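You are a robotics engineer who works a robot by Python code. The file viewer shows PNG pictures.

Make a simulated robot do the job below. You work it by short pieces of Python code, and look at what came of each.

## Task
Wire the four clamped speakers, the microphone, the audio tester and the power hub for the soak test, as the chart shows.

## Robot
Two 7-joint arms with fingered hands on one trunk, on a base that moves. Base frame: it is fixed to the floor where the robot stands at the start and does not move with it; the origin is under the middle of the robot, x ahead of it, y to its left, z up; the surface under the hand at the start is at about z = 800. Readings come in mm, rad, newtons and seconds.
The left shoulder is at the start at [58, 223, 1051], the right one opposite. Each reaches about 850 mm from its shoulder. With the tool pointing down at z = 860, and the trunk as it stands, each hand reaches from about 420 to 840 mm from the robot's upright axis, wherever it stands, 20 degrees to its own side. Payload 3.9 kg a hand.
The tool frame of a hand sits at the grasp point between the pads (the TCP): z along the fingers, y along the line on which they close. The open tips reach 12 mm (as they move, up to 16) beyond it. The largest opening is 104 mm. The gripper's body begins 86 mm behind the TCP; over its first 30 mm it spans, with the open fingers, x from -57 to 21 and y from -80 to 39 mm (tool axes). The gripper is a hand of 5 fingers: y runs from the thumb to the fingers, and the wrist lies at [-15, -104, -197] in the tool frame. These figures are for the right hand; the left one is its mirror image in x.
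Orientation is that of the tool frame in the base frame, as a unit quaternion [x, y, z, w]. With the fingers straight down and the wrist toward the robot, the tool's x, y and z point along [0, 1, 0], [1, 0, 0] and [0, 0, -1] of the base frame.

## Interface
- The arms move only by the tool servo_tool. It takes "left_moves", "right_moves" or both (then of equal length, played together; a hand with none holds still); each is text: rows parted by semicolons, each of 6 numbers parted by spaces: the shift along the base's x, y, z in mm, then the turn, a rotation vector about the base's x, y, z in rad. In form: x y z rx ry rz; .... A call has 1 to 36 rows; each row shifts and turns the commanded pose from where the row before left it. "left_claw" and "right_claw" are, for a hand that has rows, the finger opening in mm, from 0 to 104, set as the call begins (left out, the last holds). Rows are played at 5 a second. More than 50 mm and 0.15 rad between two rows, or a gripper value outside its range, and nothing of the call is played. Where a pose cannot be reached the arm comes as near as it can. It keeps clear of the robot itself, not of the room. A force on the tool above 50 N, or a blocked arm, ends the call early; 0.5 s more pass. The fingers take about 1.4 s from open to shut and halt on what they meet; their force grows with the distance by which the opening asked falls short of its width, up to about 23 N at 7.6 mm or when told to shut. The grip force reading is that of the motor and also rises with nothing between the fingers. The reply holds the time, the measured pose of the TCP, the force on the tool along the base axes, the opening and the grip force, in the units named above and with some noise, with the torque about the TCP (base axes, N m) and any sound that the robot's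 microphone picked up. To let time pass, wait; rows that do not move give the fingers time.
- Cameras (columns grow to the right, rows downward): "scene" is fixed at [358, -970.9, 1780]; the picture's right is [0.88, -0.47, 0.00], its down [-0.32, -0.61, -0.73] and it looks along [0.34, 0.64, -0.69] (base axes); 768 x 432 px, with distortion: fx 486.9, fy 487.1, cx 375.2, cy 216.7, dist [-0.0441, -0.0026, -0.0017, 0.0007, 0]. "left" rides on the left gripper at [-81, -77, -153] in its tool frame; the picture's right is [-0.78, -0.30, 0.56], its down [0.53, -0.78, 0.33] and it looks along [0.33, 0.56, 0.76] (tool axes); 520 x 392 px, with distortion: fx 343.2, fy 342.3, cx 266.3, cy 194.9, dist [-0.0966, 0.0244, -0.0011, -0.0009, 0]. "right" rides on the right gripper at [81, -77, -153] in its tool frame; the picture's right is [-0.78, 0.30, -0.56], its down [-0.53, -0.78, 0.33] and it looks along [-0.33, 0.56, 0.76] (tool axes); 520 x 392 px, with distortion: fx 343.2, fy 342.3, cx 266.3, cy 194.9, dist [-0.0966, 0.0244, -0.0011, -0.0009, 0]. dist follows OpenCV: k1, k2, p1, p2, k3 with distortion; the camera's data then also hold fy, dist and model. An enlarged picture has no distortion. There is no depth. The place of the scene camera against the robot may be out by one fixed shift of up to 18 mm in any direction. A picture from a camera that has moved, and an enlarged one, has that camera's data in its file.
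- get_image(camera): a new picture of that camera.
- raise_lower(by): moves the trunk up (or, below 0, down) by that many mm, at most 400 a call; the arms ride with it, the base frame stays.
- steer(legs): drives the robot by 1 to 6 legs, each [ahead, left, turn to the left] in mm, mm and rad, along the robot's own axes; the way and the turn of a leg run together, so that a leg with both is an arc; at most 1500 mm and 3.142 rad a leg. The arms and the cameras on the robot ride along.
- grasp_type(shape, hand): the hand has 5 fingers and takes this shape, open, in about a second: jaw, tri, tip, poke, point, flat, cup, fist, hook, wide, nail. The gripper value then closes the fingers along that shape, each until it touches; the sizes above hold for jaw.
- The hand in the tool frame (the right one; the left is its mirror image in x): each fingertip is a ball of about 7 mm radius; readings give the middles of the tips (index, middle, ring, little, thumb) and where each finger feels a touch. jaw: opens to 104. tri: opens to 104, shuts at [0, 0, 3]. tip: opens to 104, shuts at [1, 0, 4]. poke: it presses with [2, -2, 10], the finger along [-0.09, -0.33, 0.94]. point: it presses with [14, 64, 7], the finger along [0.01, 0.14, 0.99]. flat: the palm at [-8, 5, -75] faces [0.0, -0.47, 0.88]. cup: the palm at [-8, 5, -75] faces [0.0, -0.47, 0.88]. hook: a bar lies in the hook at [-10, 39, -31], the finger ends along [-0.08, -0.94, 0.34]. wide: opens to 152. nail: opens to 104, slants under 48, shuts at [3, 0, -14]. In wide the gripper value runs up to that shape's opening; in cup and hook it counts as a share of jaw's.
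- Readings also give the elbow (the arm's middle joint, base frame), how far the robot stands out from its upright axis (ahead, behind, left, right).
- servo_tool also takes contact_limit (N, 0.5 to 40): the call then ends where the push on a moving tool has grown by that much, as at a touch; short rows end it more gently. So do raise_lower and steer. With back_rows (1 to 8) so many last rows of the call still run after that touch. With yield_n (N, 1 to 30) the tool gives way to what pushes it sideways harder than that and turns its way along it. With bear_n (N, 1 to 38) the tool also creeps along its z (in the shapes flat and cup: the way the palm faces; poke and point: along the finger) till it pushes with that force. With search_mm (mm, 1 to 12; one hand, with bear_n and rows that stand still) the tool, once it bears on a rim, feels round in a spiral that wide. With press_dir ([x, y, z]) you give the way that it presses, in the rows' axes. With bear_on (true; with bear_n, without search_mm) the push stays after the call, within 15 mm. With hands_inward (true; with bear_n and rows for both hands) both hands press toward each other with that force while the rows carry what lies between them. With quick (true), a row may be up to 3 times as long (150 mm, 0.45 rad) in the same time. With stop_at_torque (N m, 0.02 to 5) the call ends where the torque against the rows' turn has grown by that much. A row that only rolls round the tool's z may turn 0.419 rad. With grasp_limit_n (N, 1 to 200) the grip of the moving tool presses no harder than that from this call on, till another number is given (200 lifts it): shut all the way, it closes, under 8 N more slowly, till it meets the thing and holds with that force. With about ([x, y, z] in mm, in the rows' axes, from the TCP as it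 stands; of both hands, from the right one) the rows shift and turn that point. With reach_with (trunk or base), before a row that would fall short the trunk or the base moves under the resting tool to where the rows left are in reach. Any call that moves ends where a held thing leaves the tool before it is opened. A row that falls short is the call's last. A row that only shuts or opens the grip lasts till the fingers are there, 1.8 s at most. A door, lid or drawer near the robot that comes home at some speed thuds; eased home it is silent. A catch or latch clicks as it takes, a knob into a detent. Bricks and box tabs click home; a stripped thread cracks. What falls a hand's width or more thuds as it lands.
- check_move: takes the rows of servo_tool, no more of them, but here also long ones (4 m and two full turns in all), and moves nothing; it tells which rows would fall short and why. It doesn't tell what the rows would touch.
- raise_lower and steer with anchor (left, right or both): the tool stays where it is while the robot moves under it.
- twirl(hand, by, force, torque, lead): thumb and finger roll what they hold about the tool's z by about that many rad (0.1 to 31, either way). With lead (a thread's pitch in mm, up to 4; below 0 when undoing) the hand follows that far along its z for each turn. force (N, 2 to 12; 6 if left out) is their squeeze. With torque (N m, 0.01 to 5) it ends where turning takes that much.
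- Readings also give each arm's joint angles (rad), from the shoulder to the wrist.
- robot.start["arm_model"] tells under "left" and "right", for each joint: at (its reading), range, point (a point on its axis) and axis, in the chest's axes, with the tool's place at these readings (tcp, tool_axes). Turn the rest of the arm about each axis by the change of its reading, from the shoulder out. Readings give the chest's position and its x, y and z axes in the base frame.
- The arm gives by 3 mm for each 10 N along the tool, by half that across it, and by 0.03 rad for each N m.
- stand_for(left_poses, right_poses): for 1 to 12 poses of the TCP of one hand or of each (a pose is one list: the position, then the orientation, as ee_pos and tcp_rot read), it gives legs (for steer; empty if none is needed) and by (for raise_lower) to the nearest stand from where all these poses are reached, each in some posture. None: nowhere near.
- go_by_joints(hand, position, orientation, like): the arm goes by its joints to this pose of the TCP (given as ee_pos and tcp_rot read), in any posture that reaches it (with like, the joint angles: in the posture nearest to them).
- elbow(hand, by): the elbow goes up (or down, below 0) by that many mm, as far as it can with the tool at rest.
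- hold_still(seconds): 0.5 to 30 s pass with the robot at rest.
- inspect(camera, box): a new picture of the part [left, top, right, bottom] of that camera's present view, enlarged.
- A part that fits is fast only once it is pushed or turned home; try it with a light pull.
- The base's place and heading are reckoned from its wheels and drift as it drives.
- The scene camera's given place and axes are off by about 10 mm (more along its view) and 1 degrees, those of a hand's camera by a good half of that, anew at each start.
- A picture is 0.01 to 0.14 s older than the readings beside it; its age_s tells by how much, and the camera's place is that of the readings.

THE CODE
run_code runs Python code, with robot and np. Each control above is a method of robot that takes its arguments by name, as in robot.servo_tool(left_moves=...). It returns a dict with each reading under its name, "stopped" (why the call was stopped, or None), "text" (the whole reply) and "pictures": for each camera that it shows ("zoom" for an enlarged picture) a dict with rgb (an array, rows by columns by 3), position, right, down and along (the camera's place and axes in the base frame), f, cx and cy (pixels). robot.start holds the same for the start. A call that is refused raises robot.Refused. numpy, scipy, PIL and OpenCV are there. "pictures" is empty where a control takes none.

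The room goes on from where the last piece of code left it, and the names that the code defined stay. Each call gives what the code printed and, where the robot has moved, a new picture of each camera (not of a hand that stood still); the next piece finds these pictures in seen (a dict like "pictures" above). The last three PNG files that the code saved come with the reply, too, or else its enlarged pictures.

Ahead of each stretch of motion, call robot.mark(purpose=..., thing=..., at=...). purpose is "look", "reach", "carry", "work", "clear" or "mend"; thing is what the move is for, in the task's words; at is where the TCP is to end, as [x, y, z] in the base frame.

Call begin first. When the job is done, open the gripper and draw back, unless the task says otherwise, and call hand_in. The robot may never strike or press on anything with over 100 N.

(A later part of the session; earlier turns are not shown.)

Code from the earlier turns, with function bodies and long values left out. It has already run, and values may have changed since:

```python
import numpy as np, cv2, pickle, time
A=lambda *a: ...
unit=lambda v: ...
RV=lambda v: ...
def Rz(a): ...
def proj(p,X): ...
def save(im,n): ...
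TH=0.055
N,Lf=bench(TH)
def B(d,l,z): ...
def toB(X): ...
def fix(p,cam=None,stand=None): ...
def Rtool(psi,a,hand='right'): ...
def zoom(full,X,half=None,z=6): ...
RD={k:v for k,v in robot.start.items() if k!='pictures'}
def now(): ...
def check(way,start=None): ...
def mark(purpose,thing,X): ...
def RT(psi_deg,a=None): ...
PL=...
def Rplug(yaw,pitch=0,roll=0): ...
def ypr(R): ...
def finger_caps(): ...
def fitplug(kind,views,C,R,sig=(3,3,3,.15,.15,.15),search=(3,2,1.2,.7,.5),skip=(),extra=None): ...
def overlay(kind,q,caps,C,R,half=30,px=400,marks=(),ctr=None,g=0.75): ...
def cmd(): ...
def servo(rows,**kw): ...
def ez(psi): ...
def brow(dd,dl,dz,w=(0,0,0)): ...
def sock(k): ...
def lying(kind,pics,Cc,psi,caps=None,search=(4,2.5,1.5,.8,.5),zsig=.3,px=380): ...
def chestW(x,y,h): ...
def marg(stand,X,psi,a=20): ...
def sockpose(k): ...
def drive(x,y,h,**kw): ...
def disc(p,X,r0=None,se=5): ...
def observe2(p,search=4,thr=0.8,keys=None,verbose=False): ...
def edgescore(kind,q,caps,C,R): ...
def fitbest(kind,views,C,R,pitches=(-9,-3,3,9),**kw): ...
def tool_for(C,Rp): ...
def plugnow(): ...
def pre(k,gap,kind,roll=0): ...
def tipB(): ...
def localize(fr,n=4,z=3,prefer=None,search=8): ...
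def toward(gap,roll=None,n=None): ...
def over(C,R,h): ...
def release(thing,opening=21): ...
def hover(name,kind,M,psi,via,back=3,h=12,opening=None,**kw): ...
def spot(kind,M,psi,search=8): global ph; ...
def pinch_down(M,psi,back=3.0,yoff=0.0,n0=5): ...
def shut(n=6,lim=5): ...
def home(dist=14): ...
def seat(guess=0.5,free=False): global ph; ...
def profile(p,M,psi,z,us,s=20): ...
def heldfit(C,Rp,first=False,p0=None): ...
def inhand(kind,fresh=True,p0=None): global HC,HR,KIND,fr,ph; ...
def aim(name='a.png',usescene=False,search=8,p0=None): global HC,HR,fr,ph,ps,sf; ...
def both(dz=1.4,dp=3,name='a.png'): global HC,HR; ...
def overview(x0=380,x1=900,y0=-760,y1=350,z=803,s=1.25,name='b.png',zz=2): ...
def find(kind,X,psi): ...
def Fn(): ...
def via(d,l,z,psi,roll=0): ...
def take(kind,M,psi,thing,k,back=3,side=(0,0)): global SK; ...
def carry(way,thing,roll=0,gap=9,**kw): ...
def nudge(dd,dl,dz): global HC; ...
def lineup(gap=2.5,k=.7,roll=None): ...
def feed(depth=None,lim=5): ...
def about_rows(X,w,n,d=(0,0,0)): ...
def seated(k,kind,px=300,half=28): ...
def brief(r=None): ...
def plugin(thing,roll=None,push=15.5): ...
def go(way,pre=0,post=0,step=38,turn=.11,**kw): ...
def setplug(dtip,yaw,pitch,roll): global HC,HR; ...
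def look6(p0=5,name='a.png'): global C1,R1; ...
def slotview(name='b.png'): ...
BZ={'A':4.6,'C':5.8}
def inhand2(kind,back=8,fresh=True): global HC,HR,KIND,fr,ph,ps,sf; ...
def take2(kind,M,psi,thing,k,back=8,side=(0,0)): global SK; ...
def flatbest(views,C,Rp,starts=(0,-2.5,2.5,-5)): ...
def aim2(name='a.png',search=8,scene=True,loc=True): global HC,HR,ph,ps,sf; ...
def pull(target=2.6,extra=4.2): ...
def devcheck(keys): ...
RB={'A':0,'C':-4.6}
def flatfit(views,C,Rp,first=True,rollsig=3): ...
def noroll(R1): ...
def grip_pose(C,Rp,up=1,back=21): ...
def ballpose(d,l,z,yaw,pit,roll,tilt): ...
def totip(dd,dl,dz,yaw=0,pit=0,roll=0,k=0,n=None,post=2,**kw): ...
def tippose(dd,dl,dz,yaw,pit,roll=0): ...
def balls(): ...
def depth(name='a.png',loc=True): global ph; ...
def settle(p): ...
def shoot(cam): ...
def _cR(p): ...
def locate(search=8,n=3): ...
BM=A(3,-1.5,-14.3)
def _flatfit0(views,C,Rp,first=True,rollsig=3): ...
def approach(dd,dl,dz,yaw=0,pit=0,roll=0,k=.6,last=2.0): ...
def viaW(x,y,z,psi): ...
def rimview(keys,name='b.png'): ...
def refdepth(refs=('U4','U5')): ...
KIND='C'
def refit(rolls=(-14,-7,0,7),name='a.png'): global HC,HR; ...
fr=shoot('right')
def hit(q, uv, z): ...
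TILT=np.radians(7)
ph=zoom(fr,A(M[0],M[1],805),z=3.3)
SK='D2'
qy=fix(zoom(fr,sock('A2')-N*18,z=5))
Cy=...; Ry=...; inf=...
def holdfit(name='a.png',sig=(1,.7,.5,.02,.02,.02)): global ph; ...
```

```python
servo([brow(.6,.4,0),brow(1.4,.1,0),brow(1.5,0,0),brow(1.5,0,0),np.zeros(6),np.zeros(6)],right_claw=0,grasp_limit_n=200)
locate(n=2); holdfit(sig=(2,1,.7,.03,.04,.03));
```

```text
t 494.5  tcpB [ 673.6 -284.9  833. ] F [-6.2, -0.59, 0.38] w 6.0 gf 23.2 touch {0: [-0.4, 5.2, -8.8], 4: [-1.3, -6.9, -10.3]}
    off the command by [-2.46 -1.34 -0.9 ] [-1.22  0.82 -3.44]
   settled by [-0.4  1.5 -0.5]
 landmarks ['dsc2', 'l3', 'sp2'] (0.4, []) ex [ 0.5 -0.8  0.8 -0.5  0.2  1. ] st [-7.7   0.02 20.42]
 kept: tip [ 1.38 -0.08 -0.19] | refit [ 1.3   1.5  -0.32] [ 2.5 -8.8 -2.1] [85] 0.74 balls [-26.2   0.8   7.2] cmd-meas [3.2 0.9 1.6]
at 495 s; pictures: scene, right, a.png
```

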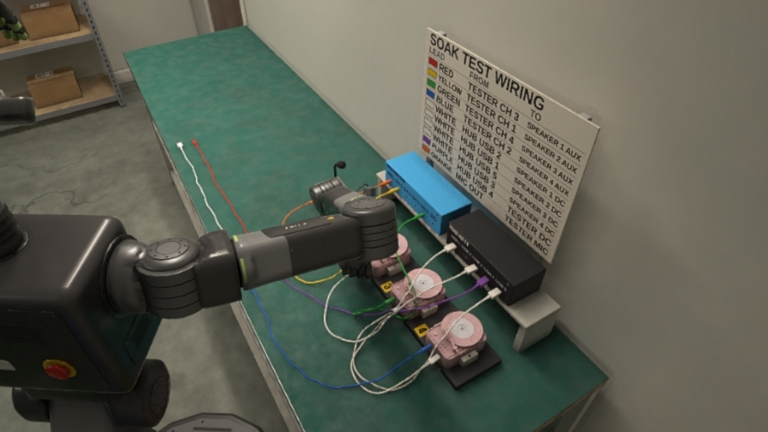

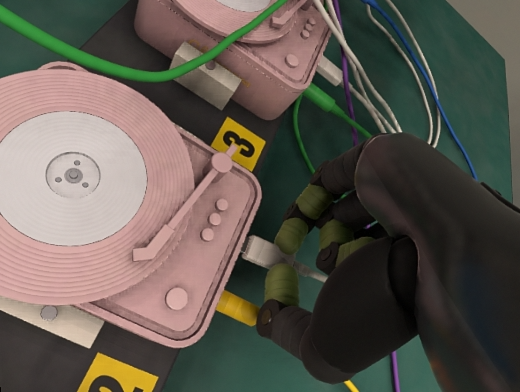

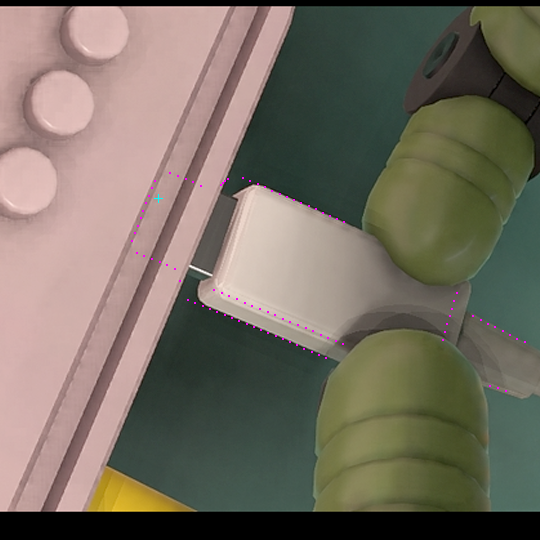

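```python
caps=finger_caps(); q=fix(ph); C,Rp=plugnow(); out=[]
def ex(C,Rp):
    P,R=now(); b=Rp.T@(P+R@BM-C); return [(b[2]-5.3)/.6]
for s in (0,-1.5,-3):
  for p0 in (-10,-4,2):
    R0=Rplug(TH+np.radians(2),np.radians(p0),np.radians(0)); 
    C1,R1,inf=fitplug('C',[(q,caps)],C-13*Rp[:,0]+(13+s)*R0[:,0],R0,sig=(3,2,2,.1,.15,.1),search=(1.5,1,.7,.5),skip=[(0,'tip'),(0,'pin')],extra=ex)
    out.append((edgescore('C',q,caps,C1,R1),C1,R1,inf))
out.sort(key=lambda o:-o[0])
for s,C1,R1,inf in out[:5]: print(round(s,2),'tip',(toB(C1+R1[:,0]*6.7)-toB(sock('D2'))).round(2),'front',(toB(C1)-toB(sock('D2'))).round(2),'ypr',ypr(Rz(-TH)@R1).round(1),inf['n'],inf['med'])
s,C1,R1,inf=out[0]
sf=shoot('scene'); ps=zoom(sf,sock('D2')-N*6)
save(np.hstack([overlay('C',q,caps,C1,R1,22,640,[sock(SK)],ctr=C1-N*9,g=.8),overlay('C',fix(ps),[],C1,R1,24,640,[sock(SK)],ctr=C1-N*3,g=.7)]),'a.png')
```

```text
4.59 tip [-0.51  1.84  1.33] front [-7.18  1.31  1.62] ypr [ 4.6 -2.5 -8. ] [88] 0.32
4.59 tip [-0.5   1.85  1.36] front [-7.17  1.32  1.64] ypr [ 4.6 -2.4 -8. ] [88] 0.32
4.53 tip [-0.57  1.68  0.83] front [-7.24  1.18  1.23] ypr [ 4.3 -3.4 -8. ] [88] 0.34
4.53 tip [-0.57  1.68  0.85] front [-7.24  1.18  1.24] ypr [ 4.3 -3.4 -8. ] [88] 0.34
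4.47 tip [-0.65  1.49  0.27] front [-7.32  1.03  0.79] ypr [ 3.9 -4.4 -7.9] [88] 0.37
at 495 s; pictures: a.png
```

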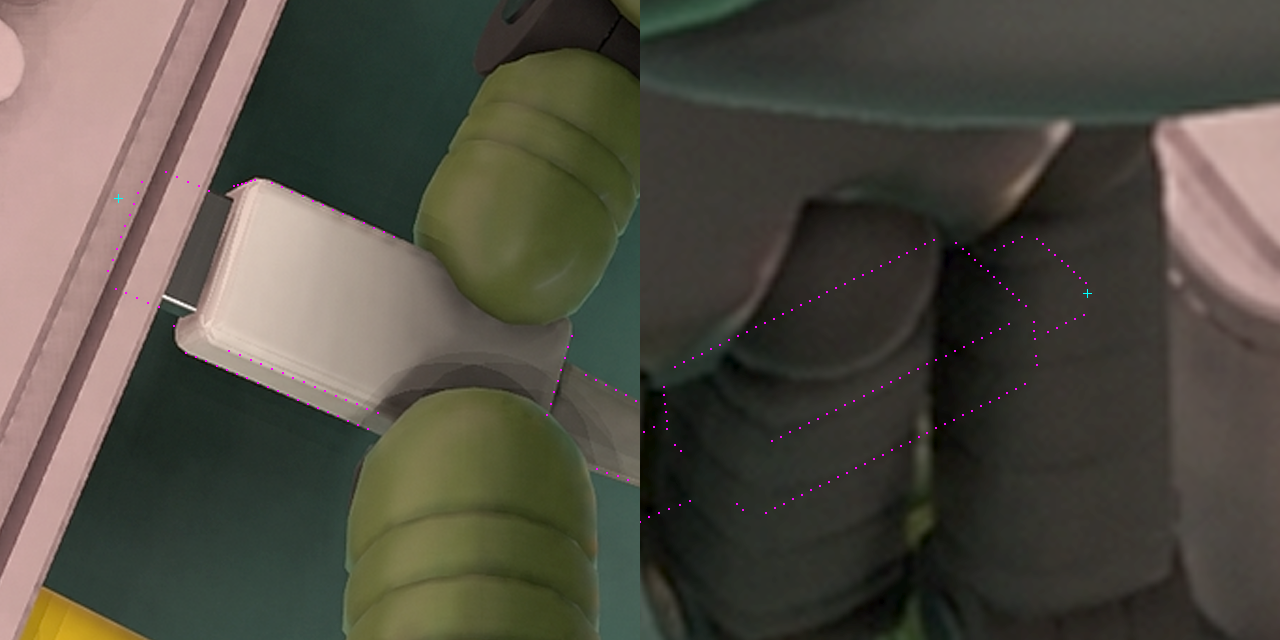

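```python
P,R=now(); b=np.radians(RB['C']); HC=R.T@(C1-P); HR=R.T@C1[:0].reshape(0,)[:0] if False else R.T@R1@RV([-b,0,0])
servo([brow(-2.5,0,0),brow(-2,-1.2,-.2),brow(-.3,-.5,-.1),np.zeros(6)])
def widefit(name='a.png',bz=5.3,pits=(-10,-4,2),ss=(1.5,0,-1.5),show=3,skip=[(0,'tip'),(0,'pin')],keep=True):
    global ph,HC,HR
    C,Rp=plugnow(); ph=zoom(fr,C-N*9,z=5); caps=finger_caps(); q=fix(ph); out=[]; P,R=now(); b=np.radians(RB.get(KIND,0)); a=np.radians(ypr(Rp))
    def ex(C,Rp): return [((Rp.T@(P+R@BM-C))[2]-bz)/.6]
    for s in ss:
        for p0 in pits:
            R0=Rplug(a[0],np.radians(p0),a[2]+b)
            try: C1,R1,inf=fitplug(KIND,[(q,caps)],C-13*Rp[:,0]+(13+s)*R0[:,0],R0,sig=(3,2,2,.1,.15,.1),search=(1.5,1,.7,.5,.4),skip=skip,extra=ex)
            except Exception: continue
            out.append((edgescore(KIND,q,caps,C1,R1),C1,R1,inf))
    out.sort(key=lambda o:-o[0])
    for s,C1,R1,inf in out[:show]: print('  ',round(s,2),'tip',(toB(C1+R1[:,0]*PL[KIND]['pl'])-toB(sock(SK))).round(2),'ypr',ypr(Rz(-TH)@R1@RV([-b,0,0])).round(1),'balls in plug',(R1.T@(P+R@BM-C1)).round(1),inf['n'],inf['med'])
    s,C1,R1,inf=out[0]
    if keep: HC=R.T@(C1-P); HR=R.T@R1@RV([-b,0,0])
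    print('   balls',balls().round(1),'cmd-meas',toB(cmd()[0]-now()[0]).round(1))
    save(overlay(KIND,q,caps,C1,R1,22,600,[sock(SK)],ctr=C1-N*9,g=.8),name)
locate(n=2); widefit(show=6)
```

```text
t 496.2  tcpB [ 671.2 -286.1  833.3] F [0.2, 0.8, -0.5] w 3.8 gf 23.3 touch {0: [3.0, 3.1, -11.4], 4: [3.6, -7.5, -8.1]}
   settled by [-1.  -0.8 -0.1]
 landmarks ['dsc2', 'l3', 'sp2'] (0.72, []) ex [ 0.  -0.1  0.3 -0.7 -0.3  0.4] st [-7.69  0.06 20.35]
   4.6 tip [-2.11 -2.63 -0.06] ypr [-3.5 -6.7 -8.8] balls in plug [-20.8  -1.6   4.4] [61] 0.53
   4.59 tip [-2.07 -2.56  0.07] ypr [-3.4 -6.5 -9.1] balls in plug [-20.8  -1.6   4.4] [63] 0.62
   4.44 tip [-1.92 -2.21  0.99] ypr [-2.7 -4.7 -9.5] balls in plug [-20.7  -1.6   4.3] [65] 0.56
   4.42 tip [-1.92 -2.23  0.98] ypr [-2.7 -4.7 -9.2] balls in plug [-20.7  -1.6   4.3] [62] 0.49
   4.29 tip [-2.35 -1.4   2.92] ypr [-0.3  1.  -9.2] balls in plug [-19.7  -1.5   5.1] [57] 0.48
   4.27 tip [-1.96 -1.54  2.63] ypr [-1.  -0.7 -9.9] balls in plug [-20.3  -1.6   4.6] [64] 0.51
   balls [-28.9  -1.5   7.8] cmd-meas [1.  1.5 0.7]
at 496 s; pictures: scene, a.png
```

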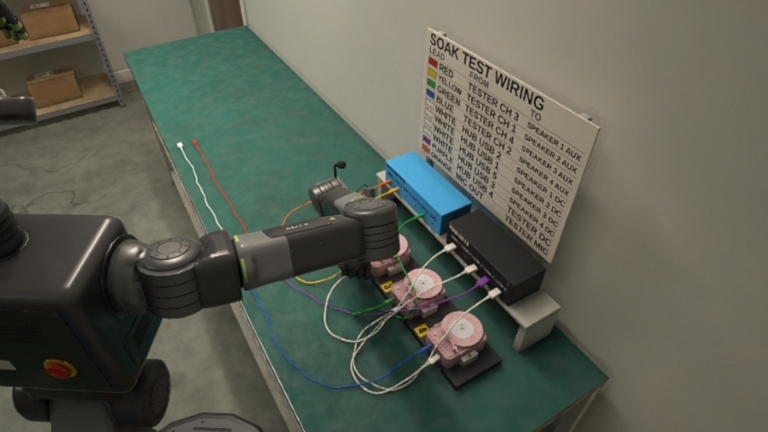

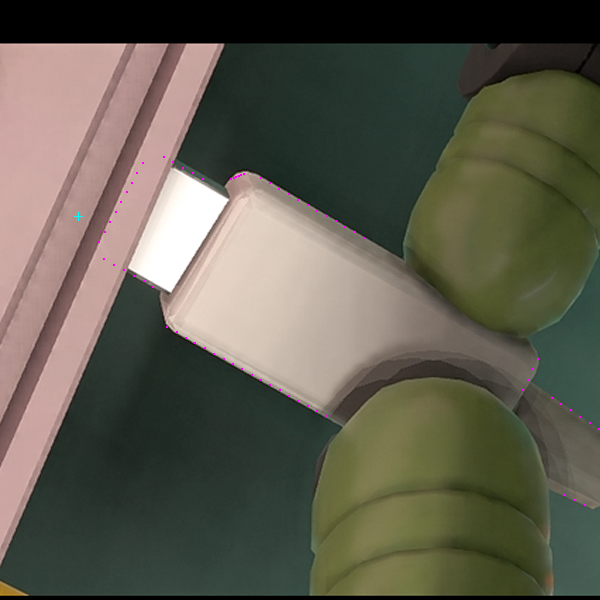

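```python
psi=np.degrees(TH)+3; R=RT(psi); Cg=sock('D2')+B(-64,-16,0)
mark('mend','white lead USB-C plug (rolled in the pads)',over(Cg,R,4))
P0,R0=cmd()
go([(P0+B(-14,-5,0),R0),(over(Cg,R,18),R),(over(Cg,R,4.5),R)],step=13,turn=.08,post=1,right_claw=0,grasp_limit_n=9)
servo(np.zeros((3,6)),right_claw=22)
locate(n=2); M=Cg+ez(psi)*8; ph=zoom(fr,A(M[0],M[1],805),z=3.3)
M,psi,im=lying('C',[ph],M,psi,search=(6,4,2.5,1.5,.8,.5),px=520); save(im,'a.png')
```

```text
t 498.0  tcpB [ 635.  -302.5  798.6] F [0.1, -1.1, -0.6] w 3.2 gf 9.1 touch {0: [3.9, 3.2, -10.6], 4: [0.9, -8.3, -7.5]}
t 500.0  tcpB [ 635.2 -302.4  798.9] F [0.16, -0.21, -0.1] w 22.8 gf 0.0 touch None
   settled by [ 0.  -0.8 -0.8]
 landmarks ['k2'] (0.01, []) ex [-0.  -0.1  0.   0.  -0.   0. ] st [-7.68  0.06 20.35]
lying C mid [ 658.77 -269.84  803.09] B [ 644.33 -302.69  803.09] ypr [ 0.68  0.4  -4.46] {'sd': array([0.11, 0.16, 0.28, 0.6 , 0.79, 0.38]), 'n': array([155]), 'med': 0.66}
at 500 s; pictures: scene, right, a.png
```

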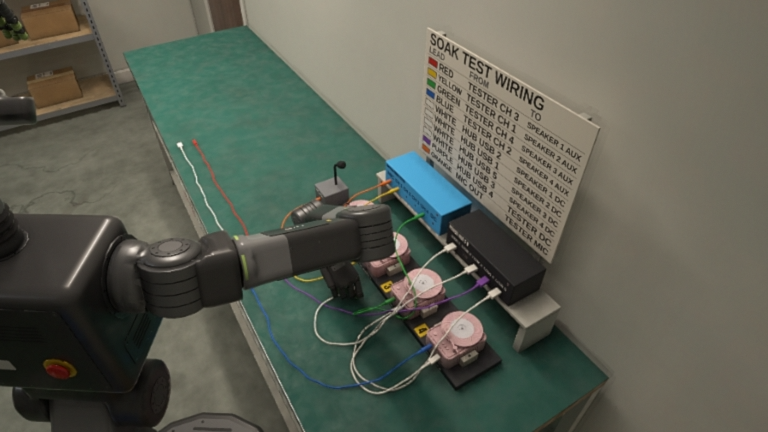

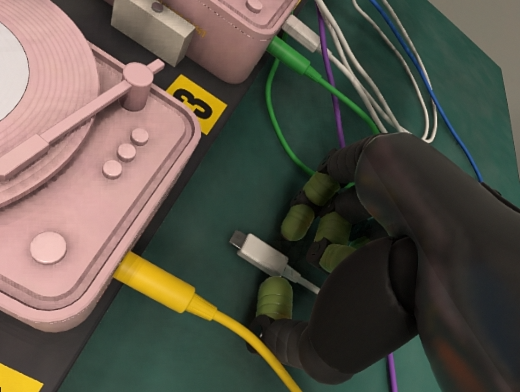

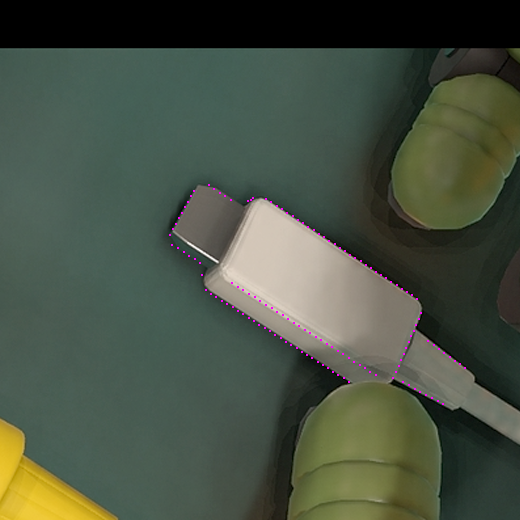

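```python
mark('mend','white lead USB-C plug (new grip on its body)',over(M-ez(psi)*8.5,RT(psi),0))
pinch_down(M,psi,8.5,n0=3); r=shut(7); SK='D2'
assert r['right_finger_force']>3 and r.get('right_touch'),'no hold'
mark('carry','white lead USB-C plug to S2 DC',sock('D2')-N*40)
r=servo([brow(0,-1,5),brow(0,-4,7),brow(0,-4,8),brow(0,-1,9),brow(1,0,8)],right_claw=0,grasp_limit_n=13)
save(inhand2('C',8.5),'a.png')
```

```text
t 501.3  tcpB [ 635.  -302.2  792. ] F [-0.13, -0.41, 0.17] w 22.9 gf 0.0 touch {0: [2.2, 18.6, -6.5], 4: [-1.6, -21.8, -6.3]}
    pinch off target [-0.2  -0.54  1.57]
t 503.7  tcpB [ 634.7 -302.2  791.7] F [-0.27, -0.38, 3.21] w 8.3 gf 5.2 touch {0: [2.4, 6.7, -10.4], 4: [1.9, -7.2, -12.6]}
    [4.5, 9.9, -14.2] [3.8, -13.3, -14.3]
t 505.1  tcpB [ 636.8 -313.   829.3] F [-0.2, -0.7, 0.1] w 6.5 gf 13.2 touch {0: [4.6, 4.9, -12.3], 4: [4.7, -7.2, -12.0]}
    off the command by [ 0.94 -0.96  2.53] [ 0.13  2.   -1.99]
   settled by [-0.1  0.1 -1.2]
in hand [24.29 -2.91 -6.87] [ 7.06  3.97 -1.55] balls [-21.82   0.9    5.2 ] [104] 0.22
at 505 s; pictures: scene, right, a.png
```

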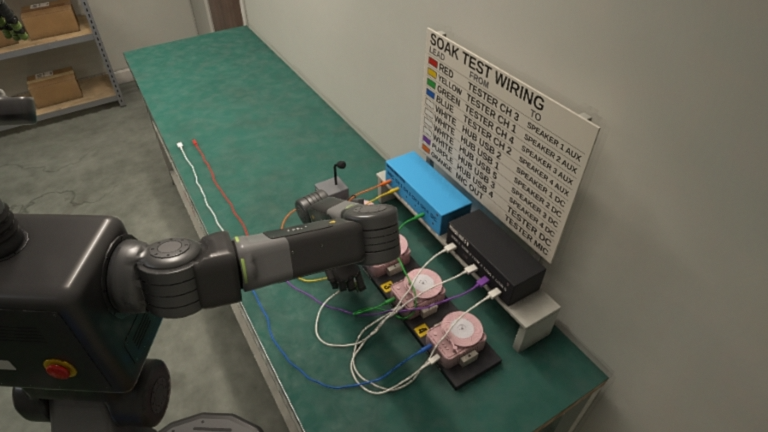

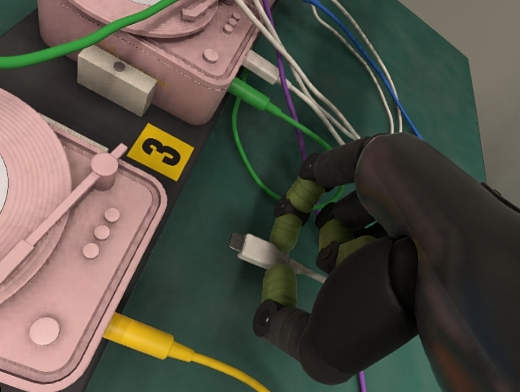

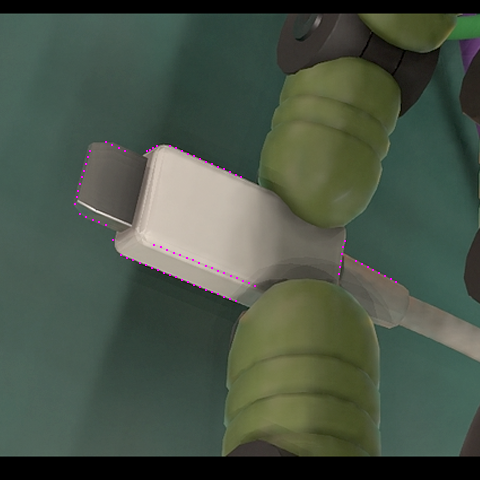

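```python
locate(n=3); print(RD['right_fingertips'])
BZ['C']=4.6
widefit('b.png',bz=4.6,show=6,skip=[],pits=(-6,0,6))
sf=shoot('scene'); C,Rp=plugnow(); ps=zoom(sf,C)
save(np.hstack([overlay('C',fix(ps),[],C,Rp,20,600,[sock(SK)],ctr=C,g=.6)]),'a.png')
```

```text
landmarks ['k2', 'l3'] (0.19, []) ex [ 0.2  0.3 -0.5  0.4 -0.2 -0.3] st [-7.69  0.06 20.39]
[[6.6, 8.7, -13.5], [-7.8, -1.9, -58.2], [-24.4, -4.0, -65.3], [-36.4, -6.0, -69.3], [2.6, -13.2, -16.7]]
   5.04 tip [-33.83 -24.17   1.22] ypr [ 5.3  5.1 -1.6] balls in plug [-22.    0.7   4.7] [104] 0.2
   5.04 tip [-33.84 -24.18   1.18] ypr [ 5.3  5.1 -1.6] balls in plug [-22.    0.7   4.7] [104] 0.2
   5.04 tip [-33.85 -24.2    1.14] ypr [ 5.3  5.  -1.6] balls in plug [-22.    0.7   4.7] [104] 0.19
   5.04 tip [-33.89 -24.29   0.94] ypr [ 5.2  4.8 -1.6] balls in plug [-21.9   0.8   4.8] [104] 0.2
   5.04 tip [-33.9  -24.3    0.91] ypr [ 5.2  4.8 -1.6] balls in plug [-21.9   0.8   4.8] [104] 0.21
   5.04 tip [-33.9  -24.31   0.89] ypr [ 5.2  4.8 -1.6] balls in plug [-21.9   0.8   4.8] [104] 0.21
   balls [-62.8 -25.6   3.2] cmd-meas [-0.9  0.4 -1.5]
at 505 s; pictures: b.png, a.png
```

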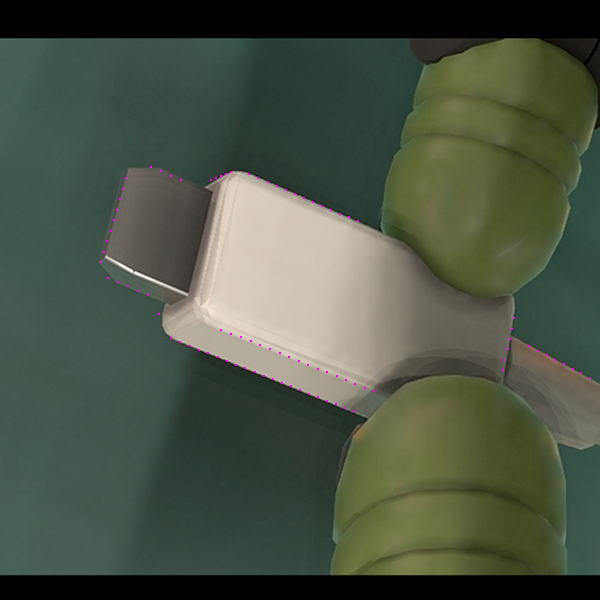

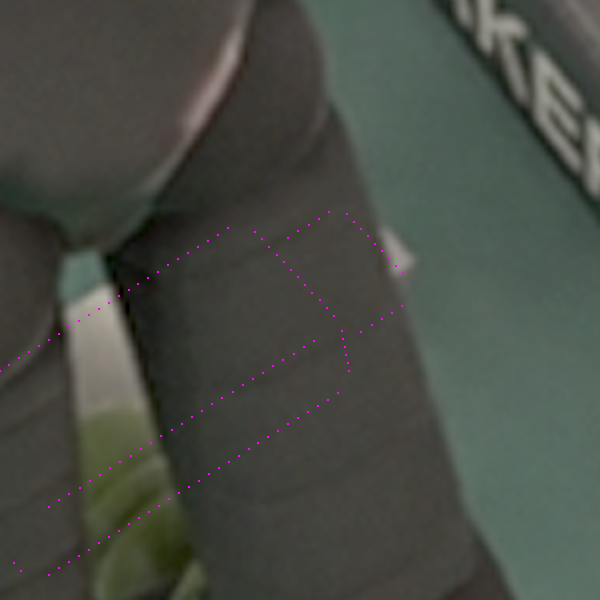

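```python
qs=fix(ps); C,Rp=plugnow(); sc=qs['f']/np.linalg.norm(C-qs['position']); s_=600/(2*20*sc); c_=proj(qs,C)
px=lambda u:(A(u)-300)/s_+c_
def linedist(q,X0,X1,u):
    a,b=proj(q,X0),proj(q,X1); t=unit(b-a); return ((u-a)@A(-t[1],t[0]))/sc
m=PL['C']
def ex(C,Rp):
    L=lambda *p:C+Rp@A(*p)
    return [linedist(qs,L(-26,5.6,3.2),L(0,5.6,3.2),px((88,290)))/.25, linedist(qs,L(6.7,4,1.25),L(6.7,-3,1.25),px((398,241)))/.25, linedist(qs,L(0,-3.9,-1.0),L(6.7,-3.9,-1.0),px((403,274)))/.5]
q=fix(ph); caps=finger_caps(); b=np.radians(RB['C']); P,R=now()
C1,R1,inf=fitplug('C',[(q,caps)],C,Rp@RV([b,0,0]),sig=(3,3,3,.1,.15,.1),search=(1,.7,.5,.4),extra=ex)
print('tip',(toB(C1+R1[:,0]*6.7)-toB(sock(SK))).round(2),'ypr',ypr(Rz(-TH)@R1@RV([-b,0,0])).round(1),'balls in plug',(R1.T@(P+R@BM-C1)).round(1),inf,np.round(ex(C1,R1),1))
save(np.hstack([overlay('C',q,caps,C1,R1,20,600,[sock(SK)],ctr=C1-N*9,g=.8),overlay('C',qs,[],C1,R1,20,600,[sock(SK)],ctr=C,g=.6)]),'a.png')
```

```text
tip [-33.49 -23.52   2.66] ypr [ 5.6  5.8 -1.2] balls in plug [-22.5   0.4   3.5] {'sd': array([0.08, 0.11, 0.22, 0.68, 0.7 , 0.32]), 'n': array([103]), 'med': 0.29} [-1.9  1.7 -0.4]
at 505 s; pictures: a.png
```

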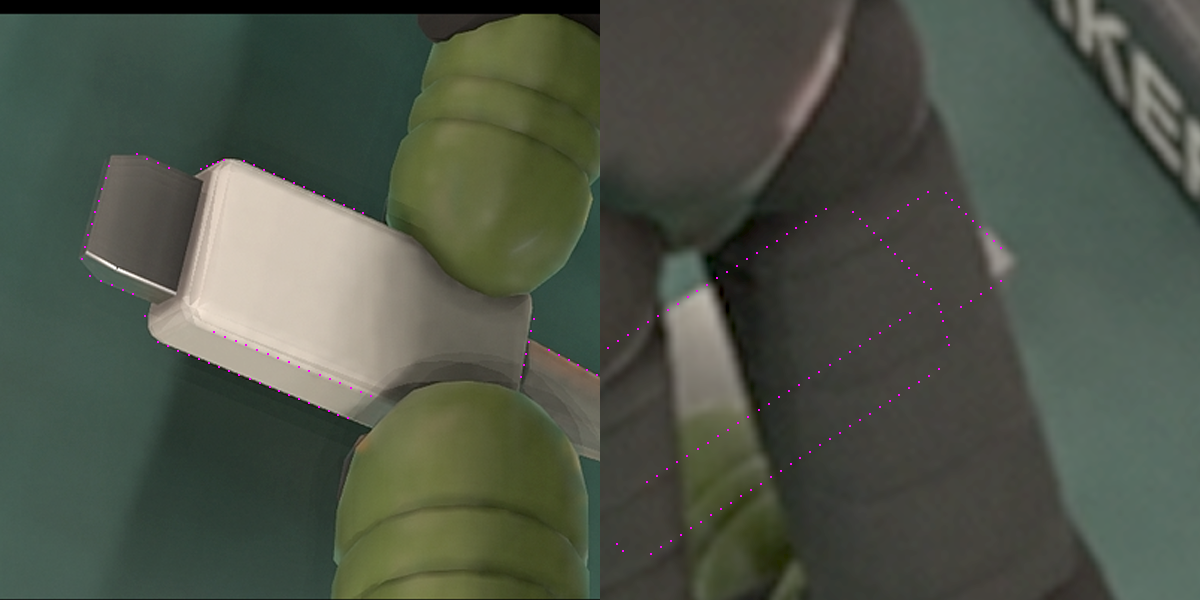

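```python
P,R=now(); HC=R.T@(C1-P); HR=R.T@R1@RV([-b,0,0]); BZ['C']=3.5; HC0,HR0=HC.copy(),HR.copy()
o=(1.5,-2.5,4.5)
way=[tippose(-22,-7,3,2,-1,3),tippose(-12,.6,1.2,*o),tippose(-4.5,.6,1.2,*o)]
print(check(way+[tippose(14,0,0,*o)],cmd()).split('\nright fingertips')[0])
mark('carry','white lead USB-C plug to S2 DC',way[-1][0])
go(way,step=9,turn=.06,post=1)
locate(n=3); holdfit(); print(RD['right_fingertips'][0],RD['right_fingertips'][4])
```

```text
every row is in reach
t 506.7  tcpB [ 664.1 -285.2  833.5] F [-0.5, -0.1, 0.4] w 6.5 gf 12.4 touch {0: [5.2, 4.3, -12.3], 4: [5.0, -7.1, -11.7]}
   settled by [ 1.6 -0.8 -2.6]
 landmarks ['dsc2'] (0.19, []) ex [ 0.8  0.2  0.5 -0.2  1.  -0.1] st [-7.73  0.09 20.38]
 kept: tip [-3.86 -0.36  0.88] | refit [-4.   -0.36  0.72] [ 1.9 -1.9  4.3] [81] 0.31 balls [-32.9  -0.8   5.6] cmd-meas [-0.7  1.1  0.5]
[6.6, 8.7, -13.5] [1.6, -11.9, -16.3]
at 507 s; pictures: scene, right, a.png
```

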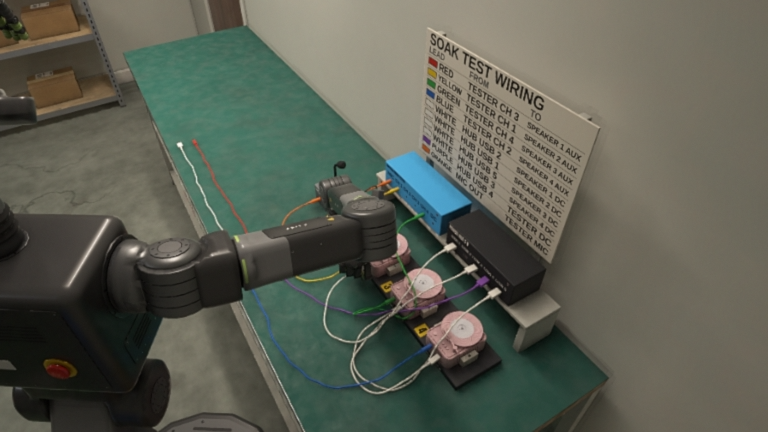

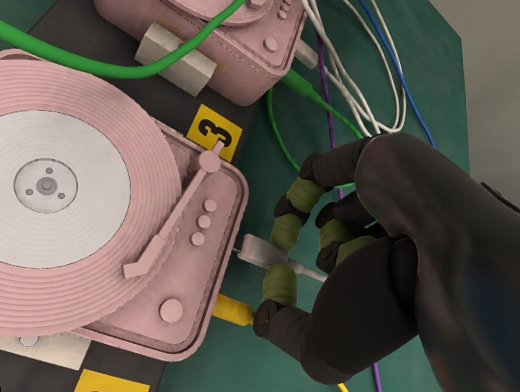

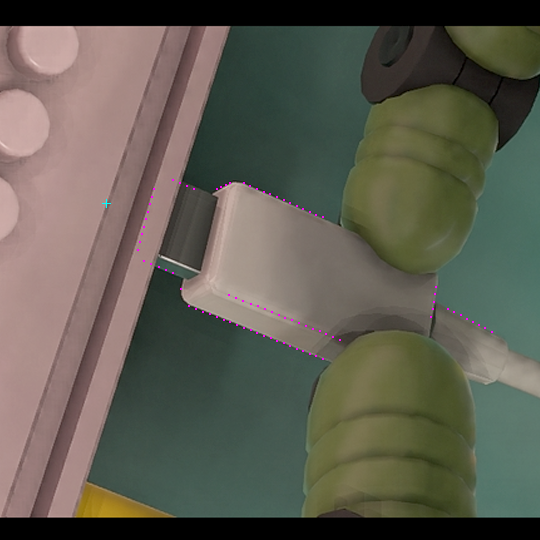

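```python
mark('work','white lead USB-C plug into S2 DC',pre(SK,-6.7,'C')[0])
servo([brow(1.5,0,0),brow(1.7,0,0),np.zeros(6),np.zeros(6)])
locate(n=3); holdfit('b.png'); widefit(bz=3.7,pits=(-6,-2,2),keep=False)
qy=fix(zoom(fr,sock('A2')-N*18,z=5)); Cy,Ry,inf=fitplug('jack',[(qy,finger_caps())],sock('A2')-N*.5,Rplug(TH),sig=(.3,3,.2,.01,.03,.03),skip=[(0,'tip'),(0,'pin'),(0,'front')],search=(2,1.2,.8,.6))
print('yellow',toB(Cy)-toB(sock('A2')),ypr(Rz(-TH)@Ry),inf)
```

```text
t 507.7  tcpB [ 665.5 -285.6  833.5] F [-0.22, 0.43, -0.01] w 6.0 gf 13.1 touch {0: [5.7, 4.9, -12.0], 4: [5.0, -6.8, -11.9]}
    off the command by [-1.51 -0.6   2.08] [-2.85 -2.29  0.45]
 landmarks ['dsc2', 'l3'] (0.23, []) ex [-0.6  0.4  0.4 -0.9 -1.3 -0.3] st [-7.73  0.11 20.38]
 kept: tip [-2.43 -0.19  2.2 ] | refit [-2.54 -0.2   2.02] [ 2.  -1.8  4.4] [81] 0.37 balls [-31.4  -0.6   7. ] cmd-meas [ 1.1  0.9 -0.9]
   4.37 tip [-2.5  -0.08  2.38] ypr [ 2.2 -1.1  4. ] balls in plug [-22.3   0.5   4. ] [75] 0.3
   4.37 tip [-2.49 -0.06  2.42] ypr [ 2.2 -1.1  4. ] balls in plug [-22.3   0.5   4. ] [75] 0.29
   4.37 tip [-2.46 -0.05  2.48] ypr [ 2.2 -1.   3.8] balls in plug [-22.4   0.5   4. ] [73] 0.22
   balls [-31.4  -0.6   7. ] cmd-meas [ 1.1  0.9 -0.9]
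yellow [-0.5   0.13 -0.02] [-0.21  0.44  0.  ] {'sd': array([0.3 , 0.12, 0.2 , 0.57, 1.56, 0.47]), 'n': array([45]), 'med': 0.09}
at 508 s; pictures: scene, b.png, a.png
```

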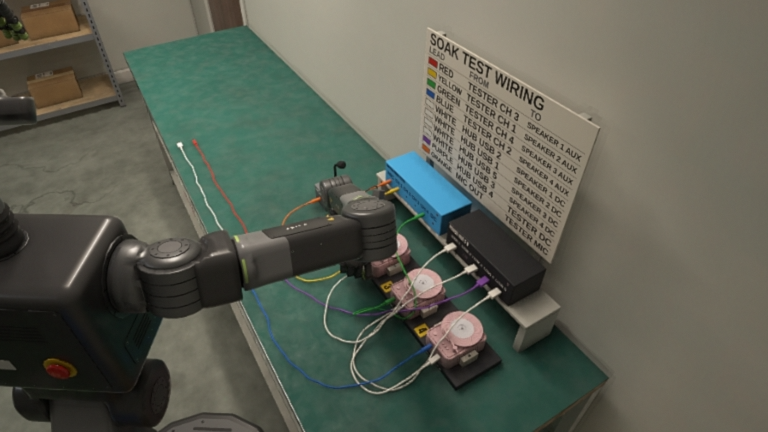

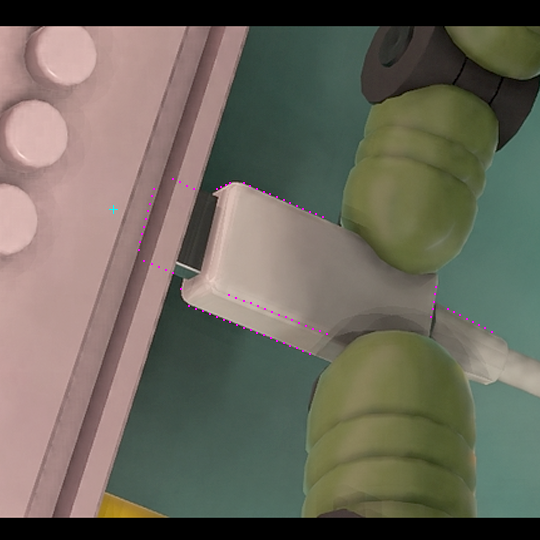

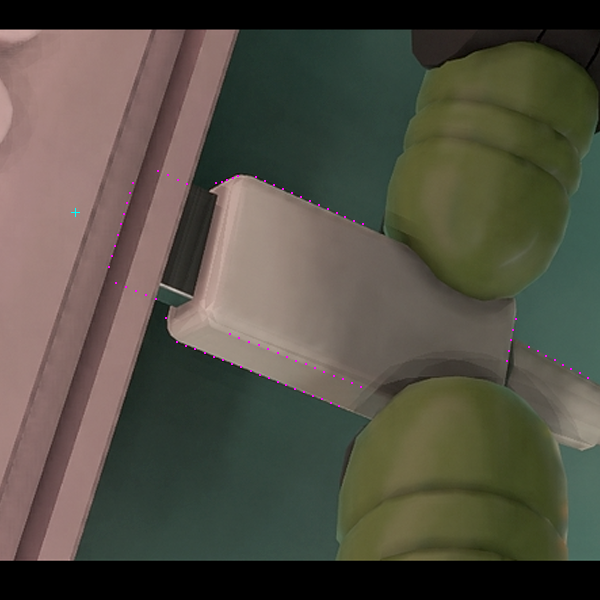

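```python
servo([brow(.3,0,-.8),brow(.5,0,-.6),np.zeros(6),np.zeros(6)])
locate(n=3); holdfit('b.png');
```

```text
t 508.6  tcpB [ 668.1 -285.4  832.8] F [-0.08, -0.01, -0.06] w 6.0 gf 13.0 touch {0: [6.5, 5.3, -12.0], 4: [3.8, -6.6, -11.9]}
    off the command by [ 0.29 -0.42  2.78] [-2.85 -2.29  0.45]
   settled by [-0.  -0.9 -1.2]
 landmarks ['dsc2'] (0.15, []) ex [-0.1  0.6 -0.  -0.6 -0.1 -0.4] st [-7.74  0.13 20.41]
 kept: tip [-0.57  0.11  1.41] | refit [-0.34  0.42  1.11] [ 2.1 -2.6  3.7] [68] 0.16 balls [-29.6  -0.3   6.1] cmd-meas [-0.   0.6 -1.4]
at 509 s; pictures: scene, b.png
```

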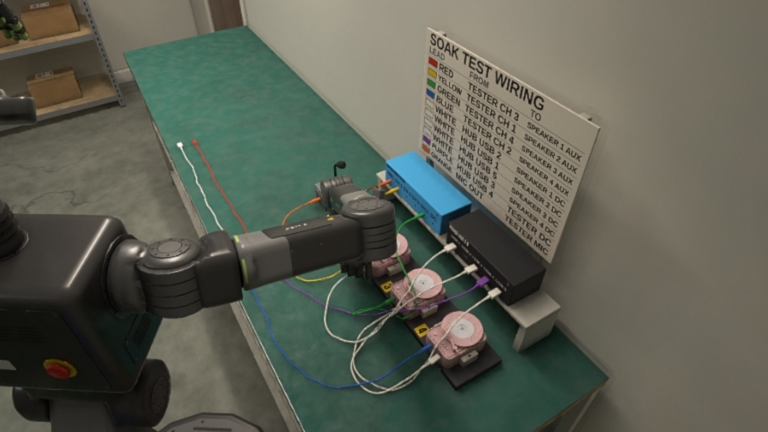

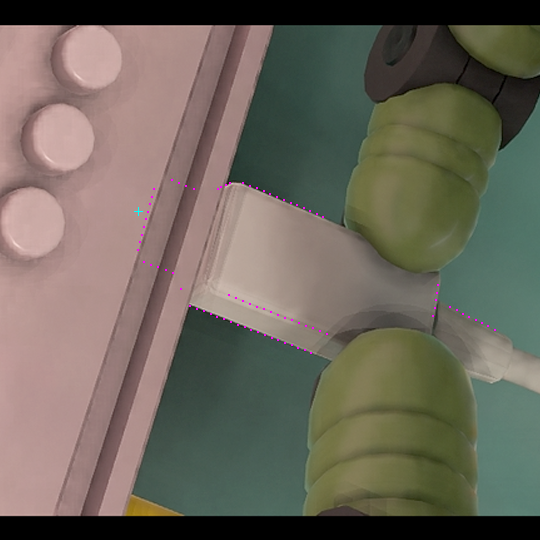

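```python
servo([brow(0,-.2,-.9),brow(.4,0,0),brow(1.3,0,0),brow(1.3,0,0),np.zeros(6),np.zeros(6)])
locate(n=3); holdfit('b.png',sig=(2,1,.6,.03,.03,.03));
```

```text
t 510.0  tcpB [ 669.6 -285.2  831.2] F [-2.74, -0.24, 0.26] w 6.0 gf 12.7 touch {0: [4.7, 4.6, -12.1], 4: [4.6, -7.2, -12.3]}
   settled by [ 0.7 -0.3 -0.8]
 landmarks ['dsc2'] (0.13, []) ex [ 0.6  0.   0.3 -0.   0.7 -0. ] st [-7.76  0.14 20.4 ]
 kept: tip [ 1.18 -0.08  0.52] | refit [1.68 0.05 0.29] [ 1.2 -3.6  3. ] [70] 0.3 balls [-27.8  -0.5   5.3] cmd-meas [ 1.2  0.6 -1.4]
at 510 s; pictures: scene, b.png
```

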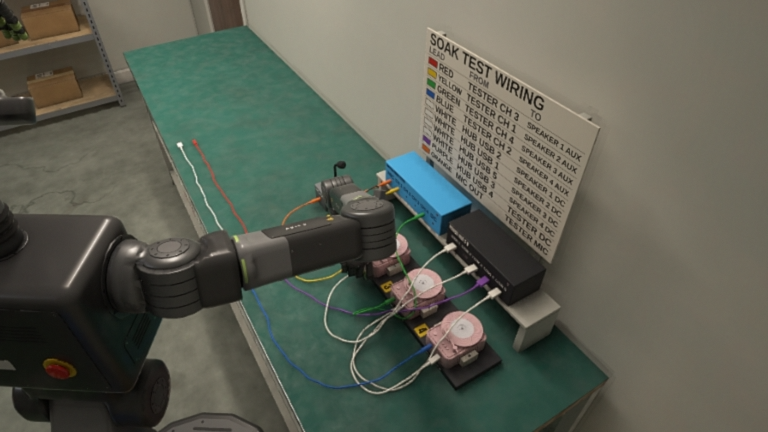

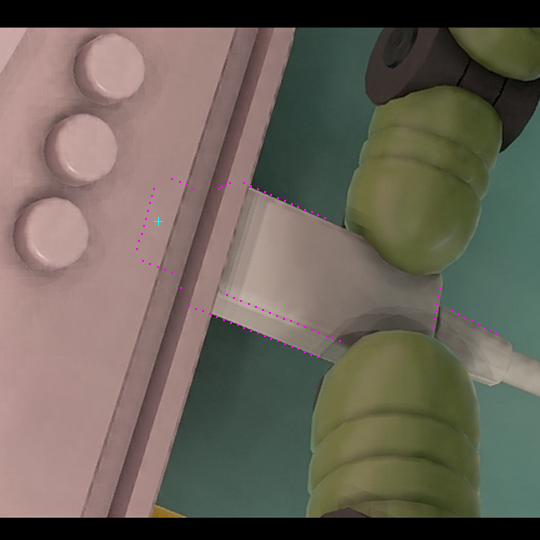

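```python
r=servo([brow(2,0,0),brow(2.5,0.2,0),brow(2.5,0.2,0),brow(2.5,0.2,0),np.zeros(6)],right_claw=0,grasp_limit_n=20)
locate(n=3); holdfit('b.png',sig=(3,1,.6,.03,.03,.03));
```

```text
t 511.4  tcpB [ 676.8 -283.3  831.3] F [-8.1, -0.2, -0.1] w 4.6 gf 19.8 touch {0: [0.9, 5.2, -9.1], 4: [0.3, -7.2, -9.4]}
    off the command by [-3.49  1.1   2.18] [-6.82  0.04 -3.4 ]
   settled by [-0.7 -1.8 -0.8]
 landmarks ['dsc2'] (0.13, []) ex [-0.3  0.5 -0.2 -0.5 -0.3 -0.2] st [-7.76  0.15 20.42]
 kept: tip [7.87 1.12 0.24] | refit [9.56 0.12 0.13] [-1.  -0.7  5.6] [33] 0.5 balls [-21.1   0.8   5. ] cmd-meas [ 4.  -0.1 -1.1]
at 511 s; pictures: scene, right, b.png
```

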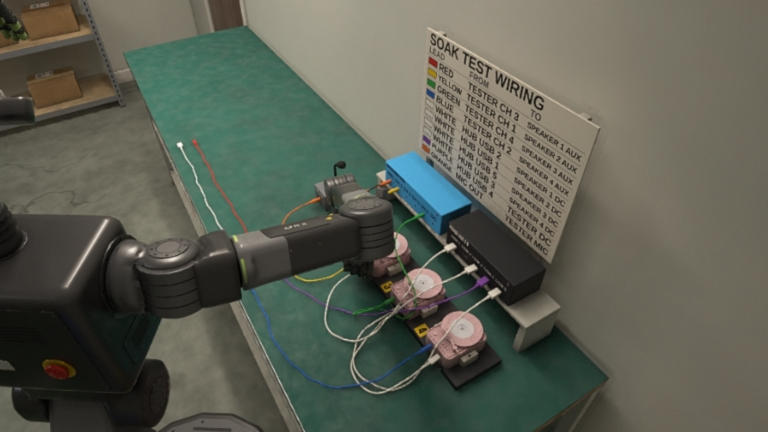

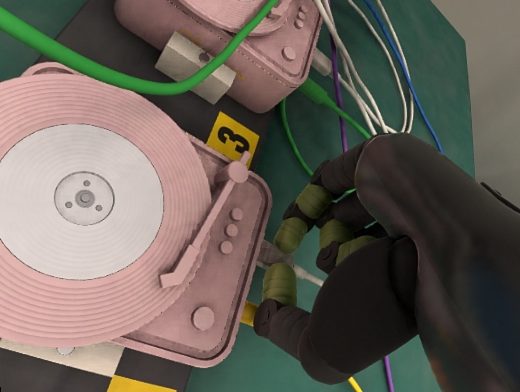

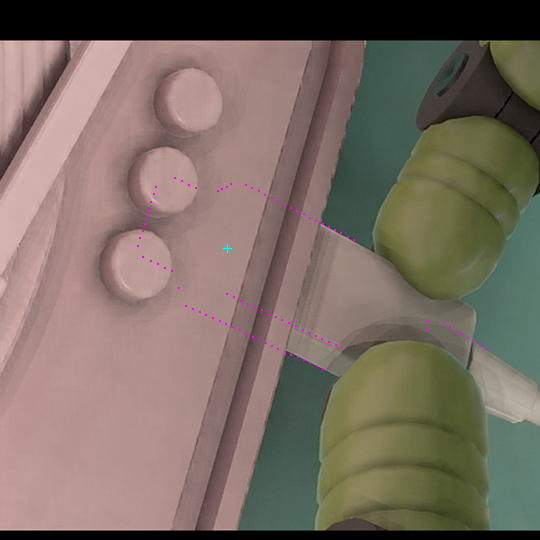

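```python
def rearfit(name='a.png',gaps=(0,2,4,6),px=600):
    """depth of a plug whose front is hidden: only points that the camera sees past the speaker's rim"""
    ph=zoom(fr,sock(SK)-N*26,z=5); q=fix(ph); caps=finger_caps(); out=[]
    caps2=caps+[(sock(SK)+B(6.5,-40,26),sock(SK)+B(6.5,40,26),7.0),(sock(SK)+B(16,-40,26),sock(SK)+B(16,40,26),9)]
    def ex(C,Rp):
        X=C+Rp[:,0]*((sock(SK)-C)@N)-sock(SK); return [X@Lf/.6,X[2]/.4]
    for g in gaps:
        Rp=Rplug(TH,-.03,0)
        try: C,R1,inf=fitplug(KIND,[(q,caps2)],sock(SK)-Rp[:,0]*g,Rp,sig=(3,1.5,1.5,.08,.04,.1),search=(2,1.2,.7,.5),extra=ex,skip=[(0,'tip'),(0,'pin'),(0,'front')])
        except Exception: continue
        out.append((edgescore(KIND,q,caps2,C,R1),C,R1))
    out.sort(key=lambda o:-o[0]); _,C,R1=out[0]
    print(' front',(toB(C)-toB(sock(SK))).round(1),'ypr',ypr(Rz(-TH)@R1).round(1),'balls',balls().round(1),[(round(o[0],1),round(float((o[1]-sock(SK))@N),1)) for o in out])
    save(overlay(KIND,q,caps2,C,R1,22,px,[sock(SK)],ctr=sock(SK)-N*22,g=.7),name)
rearfit(); print(r['text'][-400:])
```

```text
front [-2.9  0.1  0. ] ypr [-2.4 -0.9  0.7] balls [-21.1   0.8   5. ] [(4.5, -2.9), (4.5, -2.8), (4.5, -2.7), (2.5, -0.1)]
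9, -1.761, 1.414, -1.658, 1.703, -0.108]
right_elbow: [622.5, -438.8, 1169.9]
right joints allow a turn about the tool's z of: [3.142, -2.618]
trunk travel left (down, up): [-329.0, 63.0]
robot x, y, heading: [100.7, -334.5, 1.04]
stands out: [501.0, 350.0, 486.0, 569.0]
chest position: [85.2, -356.1, 1213.3]
chest axes: [[0.51, 0.86, -0.0157], [-0.8601, 0.5101, -0.0004], [0.0077, 0.0137, 0.9999]]
at 511 s; pictures: a.png
```

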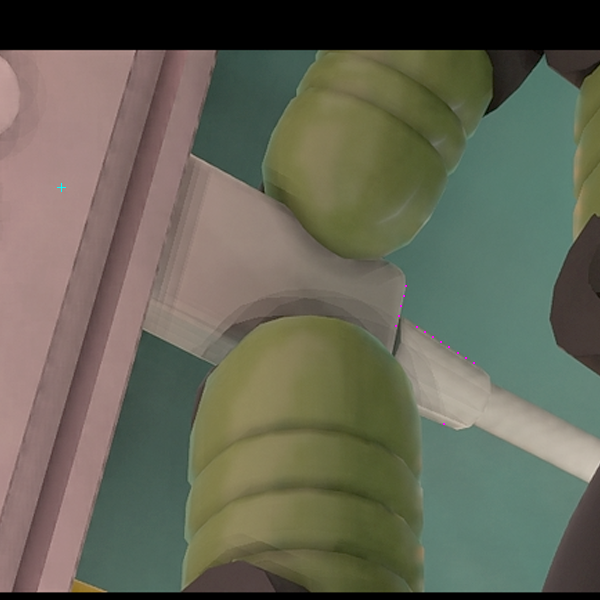

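```python
r=servo([brow(2.2,0,0),brow(2.2,0,0),np.zeros(6)],right_claw=0,grasp_limit_n=200)
locate(n=3); rearfit()
```

```text
t 512.1  tcpB [ 680.9 -283.9  830.5] F [-11.6, -1.0, 1.2] w 5.1 gf 22.9 touch {0: [1.6, 4.9, -9.0], 4: [-1.6, -7.2, -10.3]}
    off the command by [-3.79  0.47  1.38] [-6.82  0.04 -3.4 ]
   settled by [-1.7  0.1 -0.2]
 landmarks ['dsc2'] (0.16, []) ex [ 0.5 -0.6  0.3  0.5  0.5  0.3] st [-7.77  0.14 20.39]
 front [-2.4  0.2 -0. ] ypr [-1.3 -0.7  0.9] balls [-18.4   0.6   5.3] [(4.7, -2.4), (4.7, -2.3), (4.7, -2.2), (4.7, -2.1)]
at 512 s; pictures: scene, a.png
```

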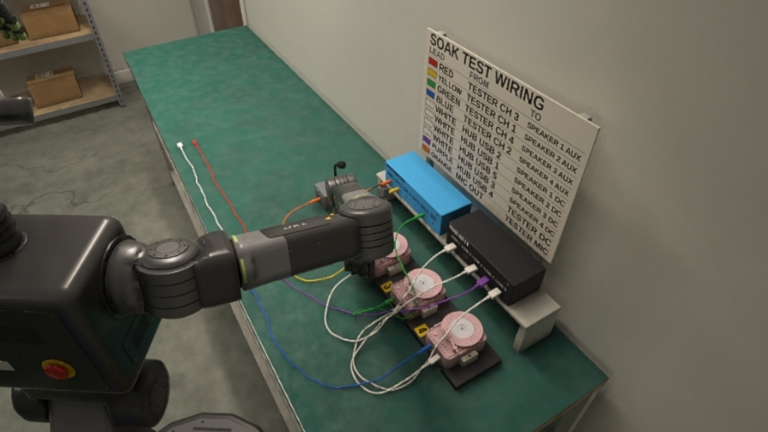

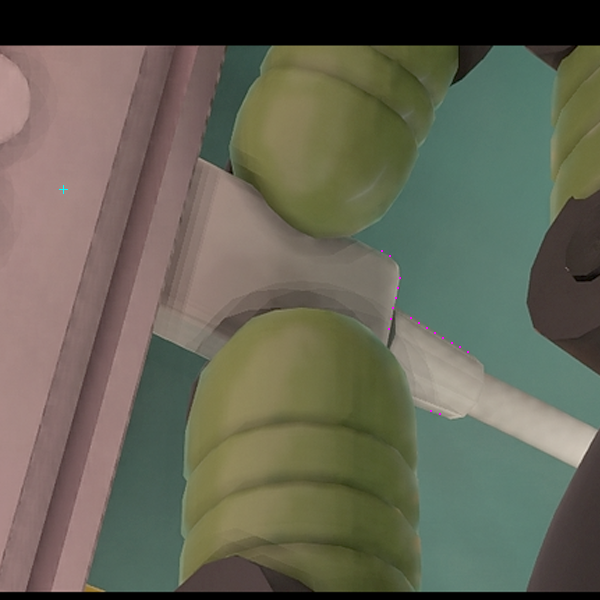

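```python
r=servo([brow(1.7,0,0),brow(1.7,0,0),np.zeros(6)],right_claw=0,grasp_limit_n=200)
locate(n=3); rearfit()
```

```text
t 512.9  tcpB [ 683.2 -285.1  832. ] F [-11.2, -1.2, 0.2] w 5.1 gf 23.6 touch {0: [1.5, 5.6, -8.2], 4: [0.0, -7.2, -9.0]}
    heard: snap
    off the command by [-4.89 -0.73  2.88] [-6.82  0.04 -3.4 ]
   settled by [-1.1  0.2 -0.7]
 landmarks ['dsc2'] (0.09, []) ex [-0.5  0.  -0.2 -0.  -0.5  0. ] st [-7.75  0.14 20.4 ]
 front [ 0.5  0.1 -0.1] ypr [-0.8 -0.8  0.5] balls [-14.7   0.6   5.9] [(4.5, 0.5), (4.5, 0.6), (4.5, 0.7), (1.9, -7.5)]
at 513 s; pictures: scene, right, a.png
```

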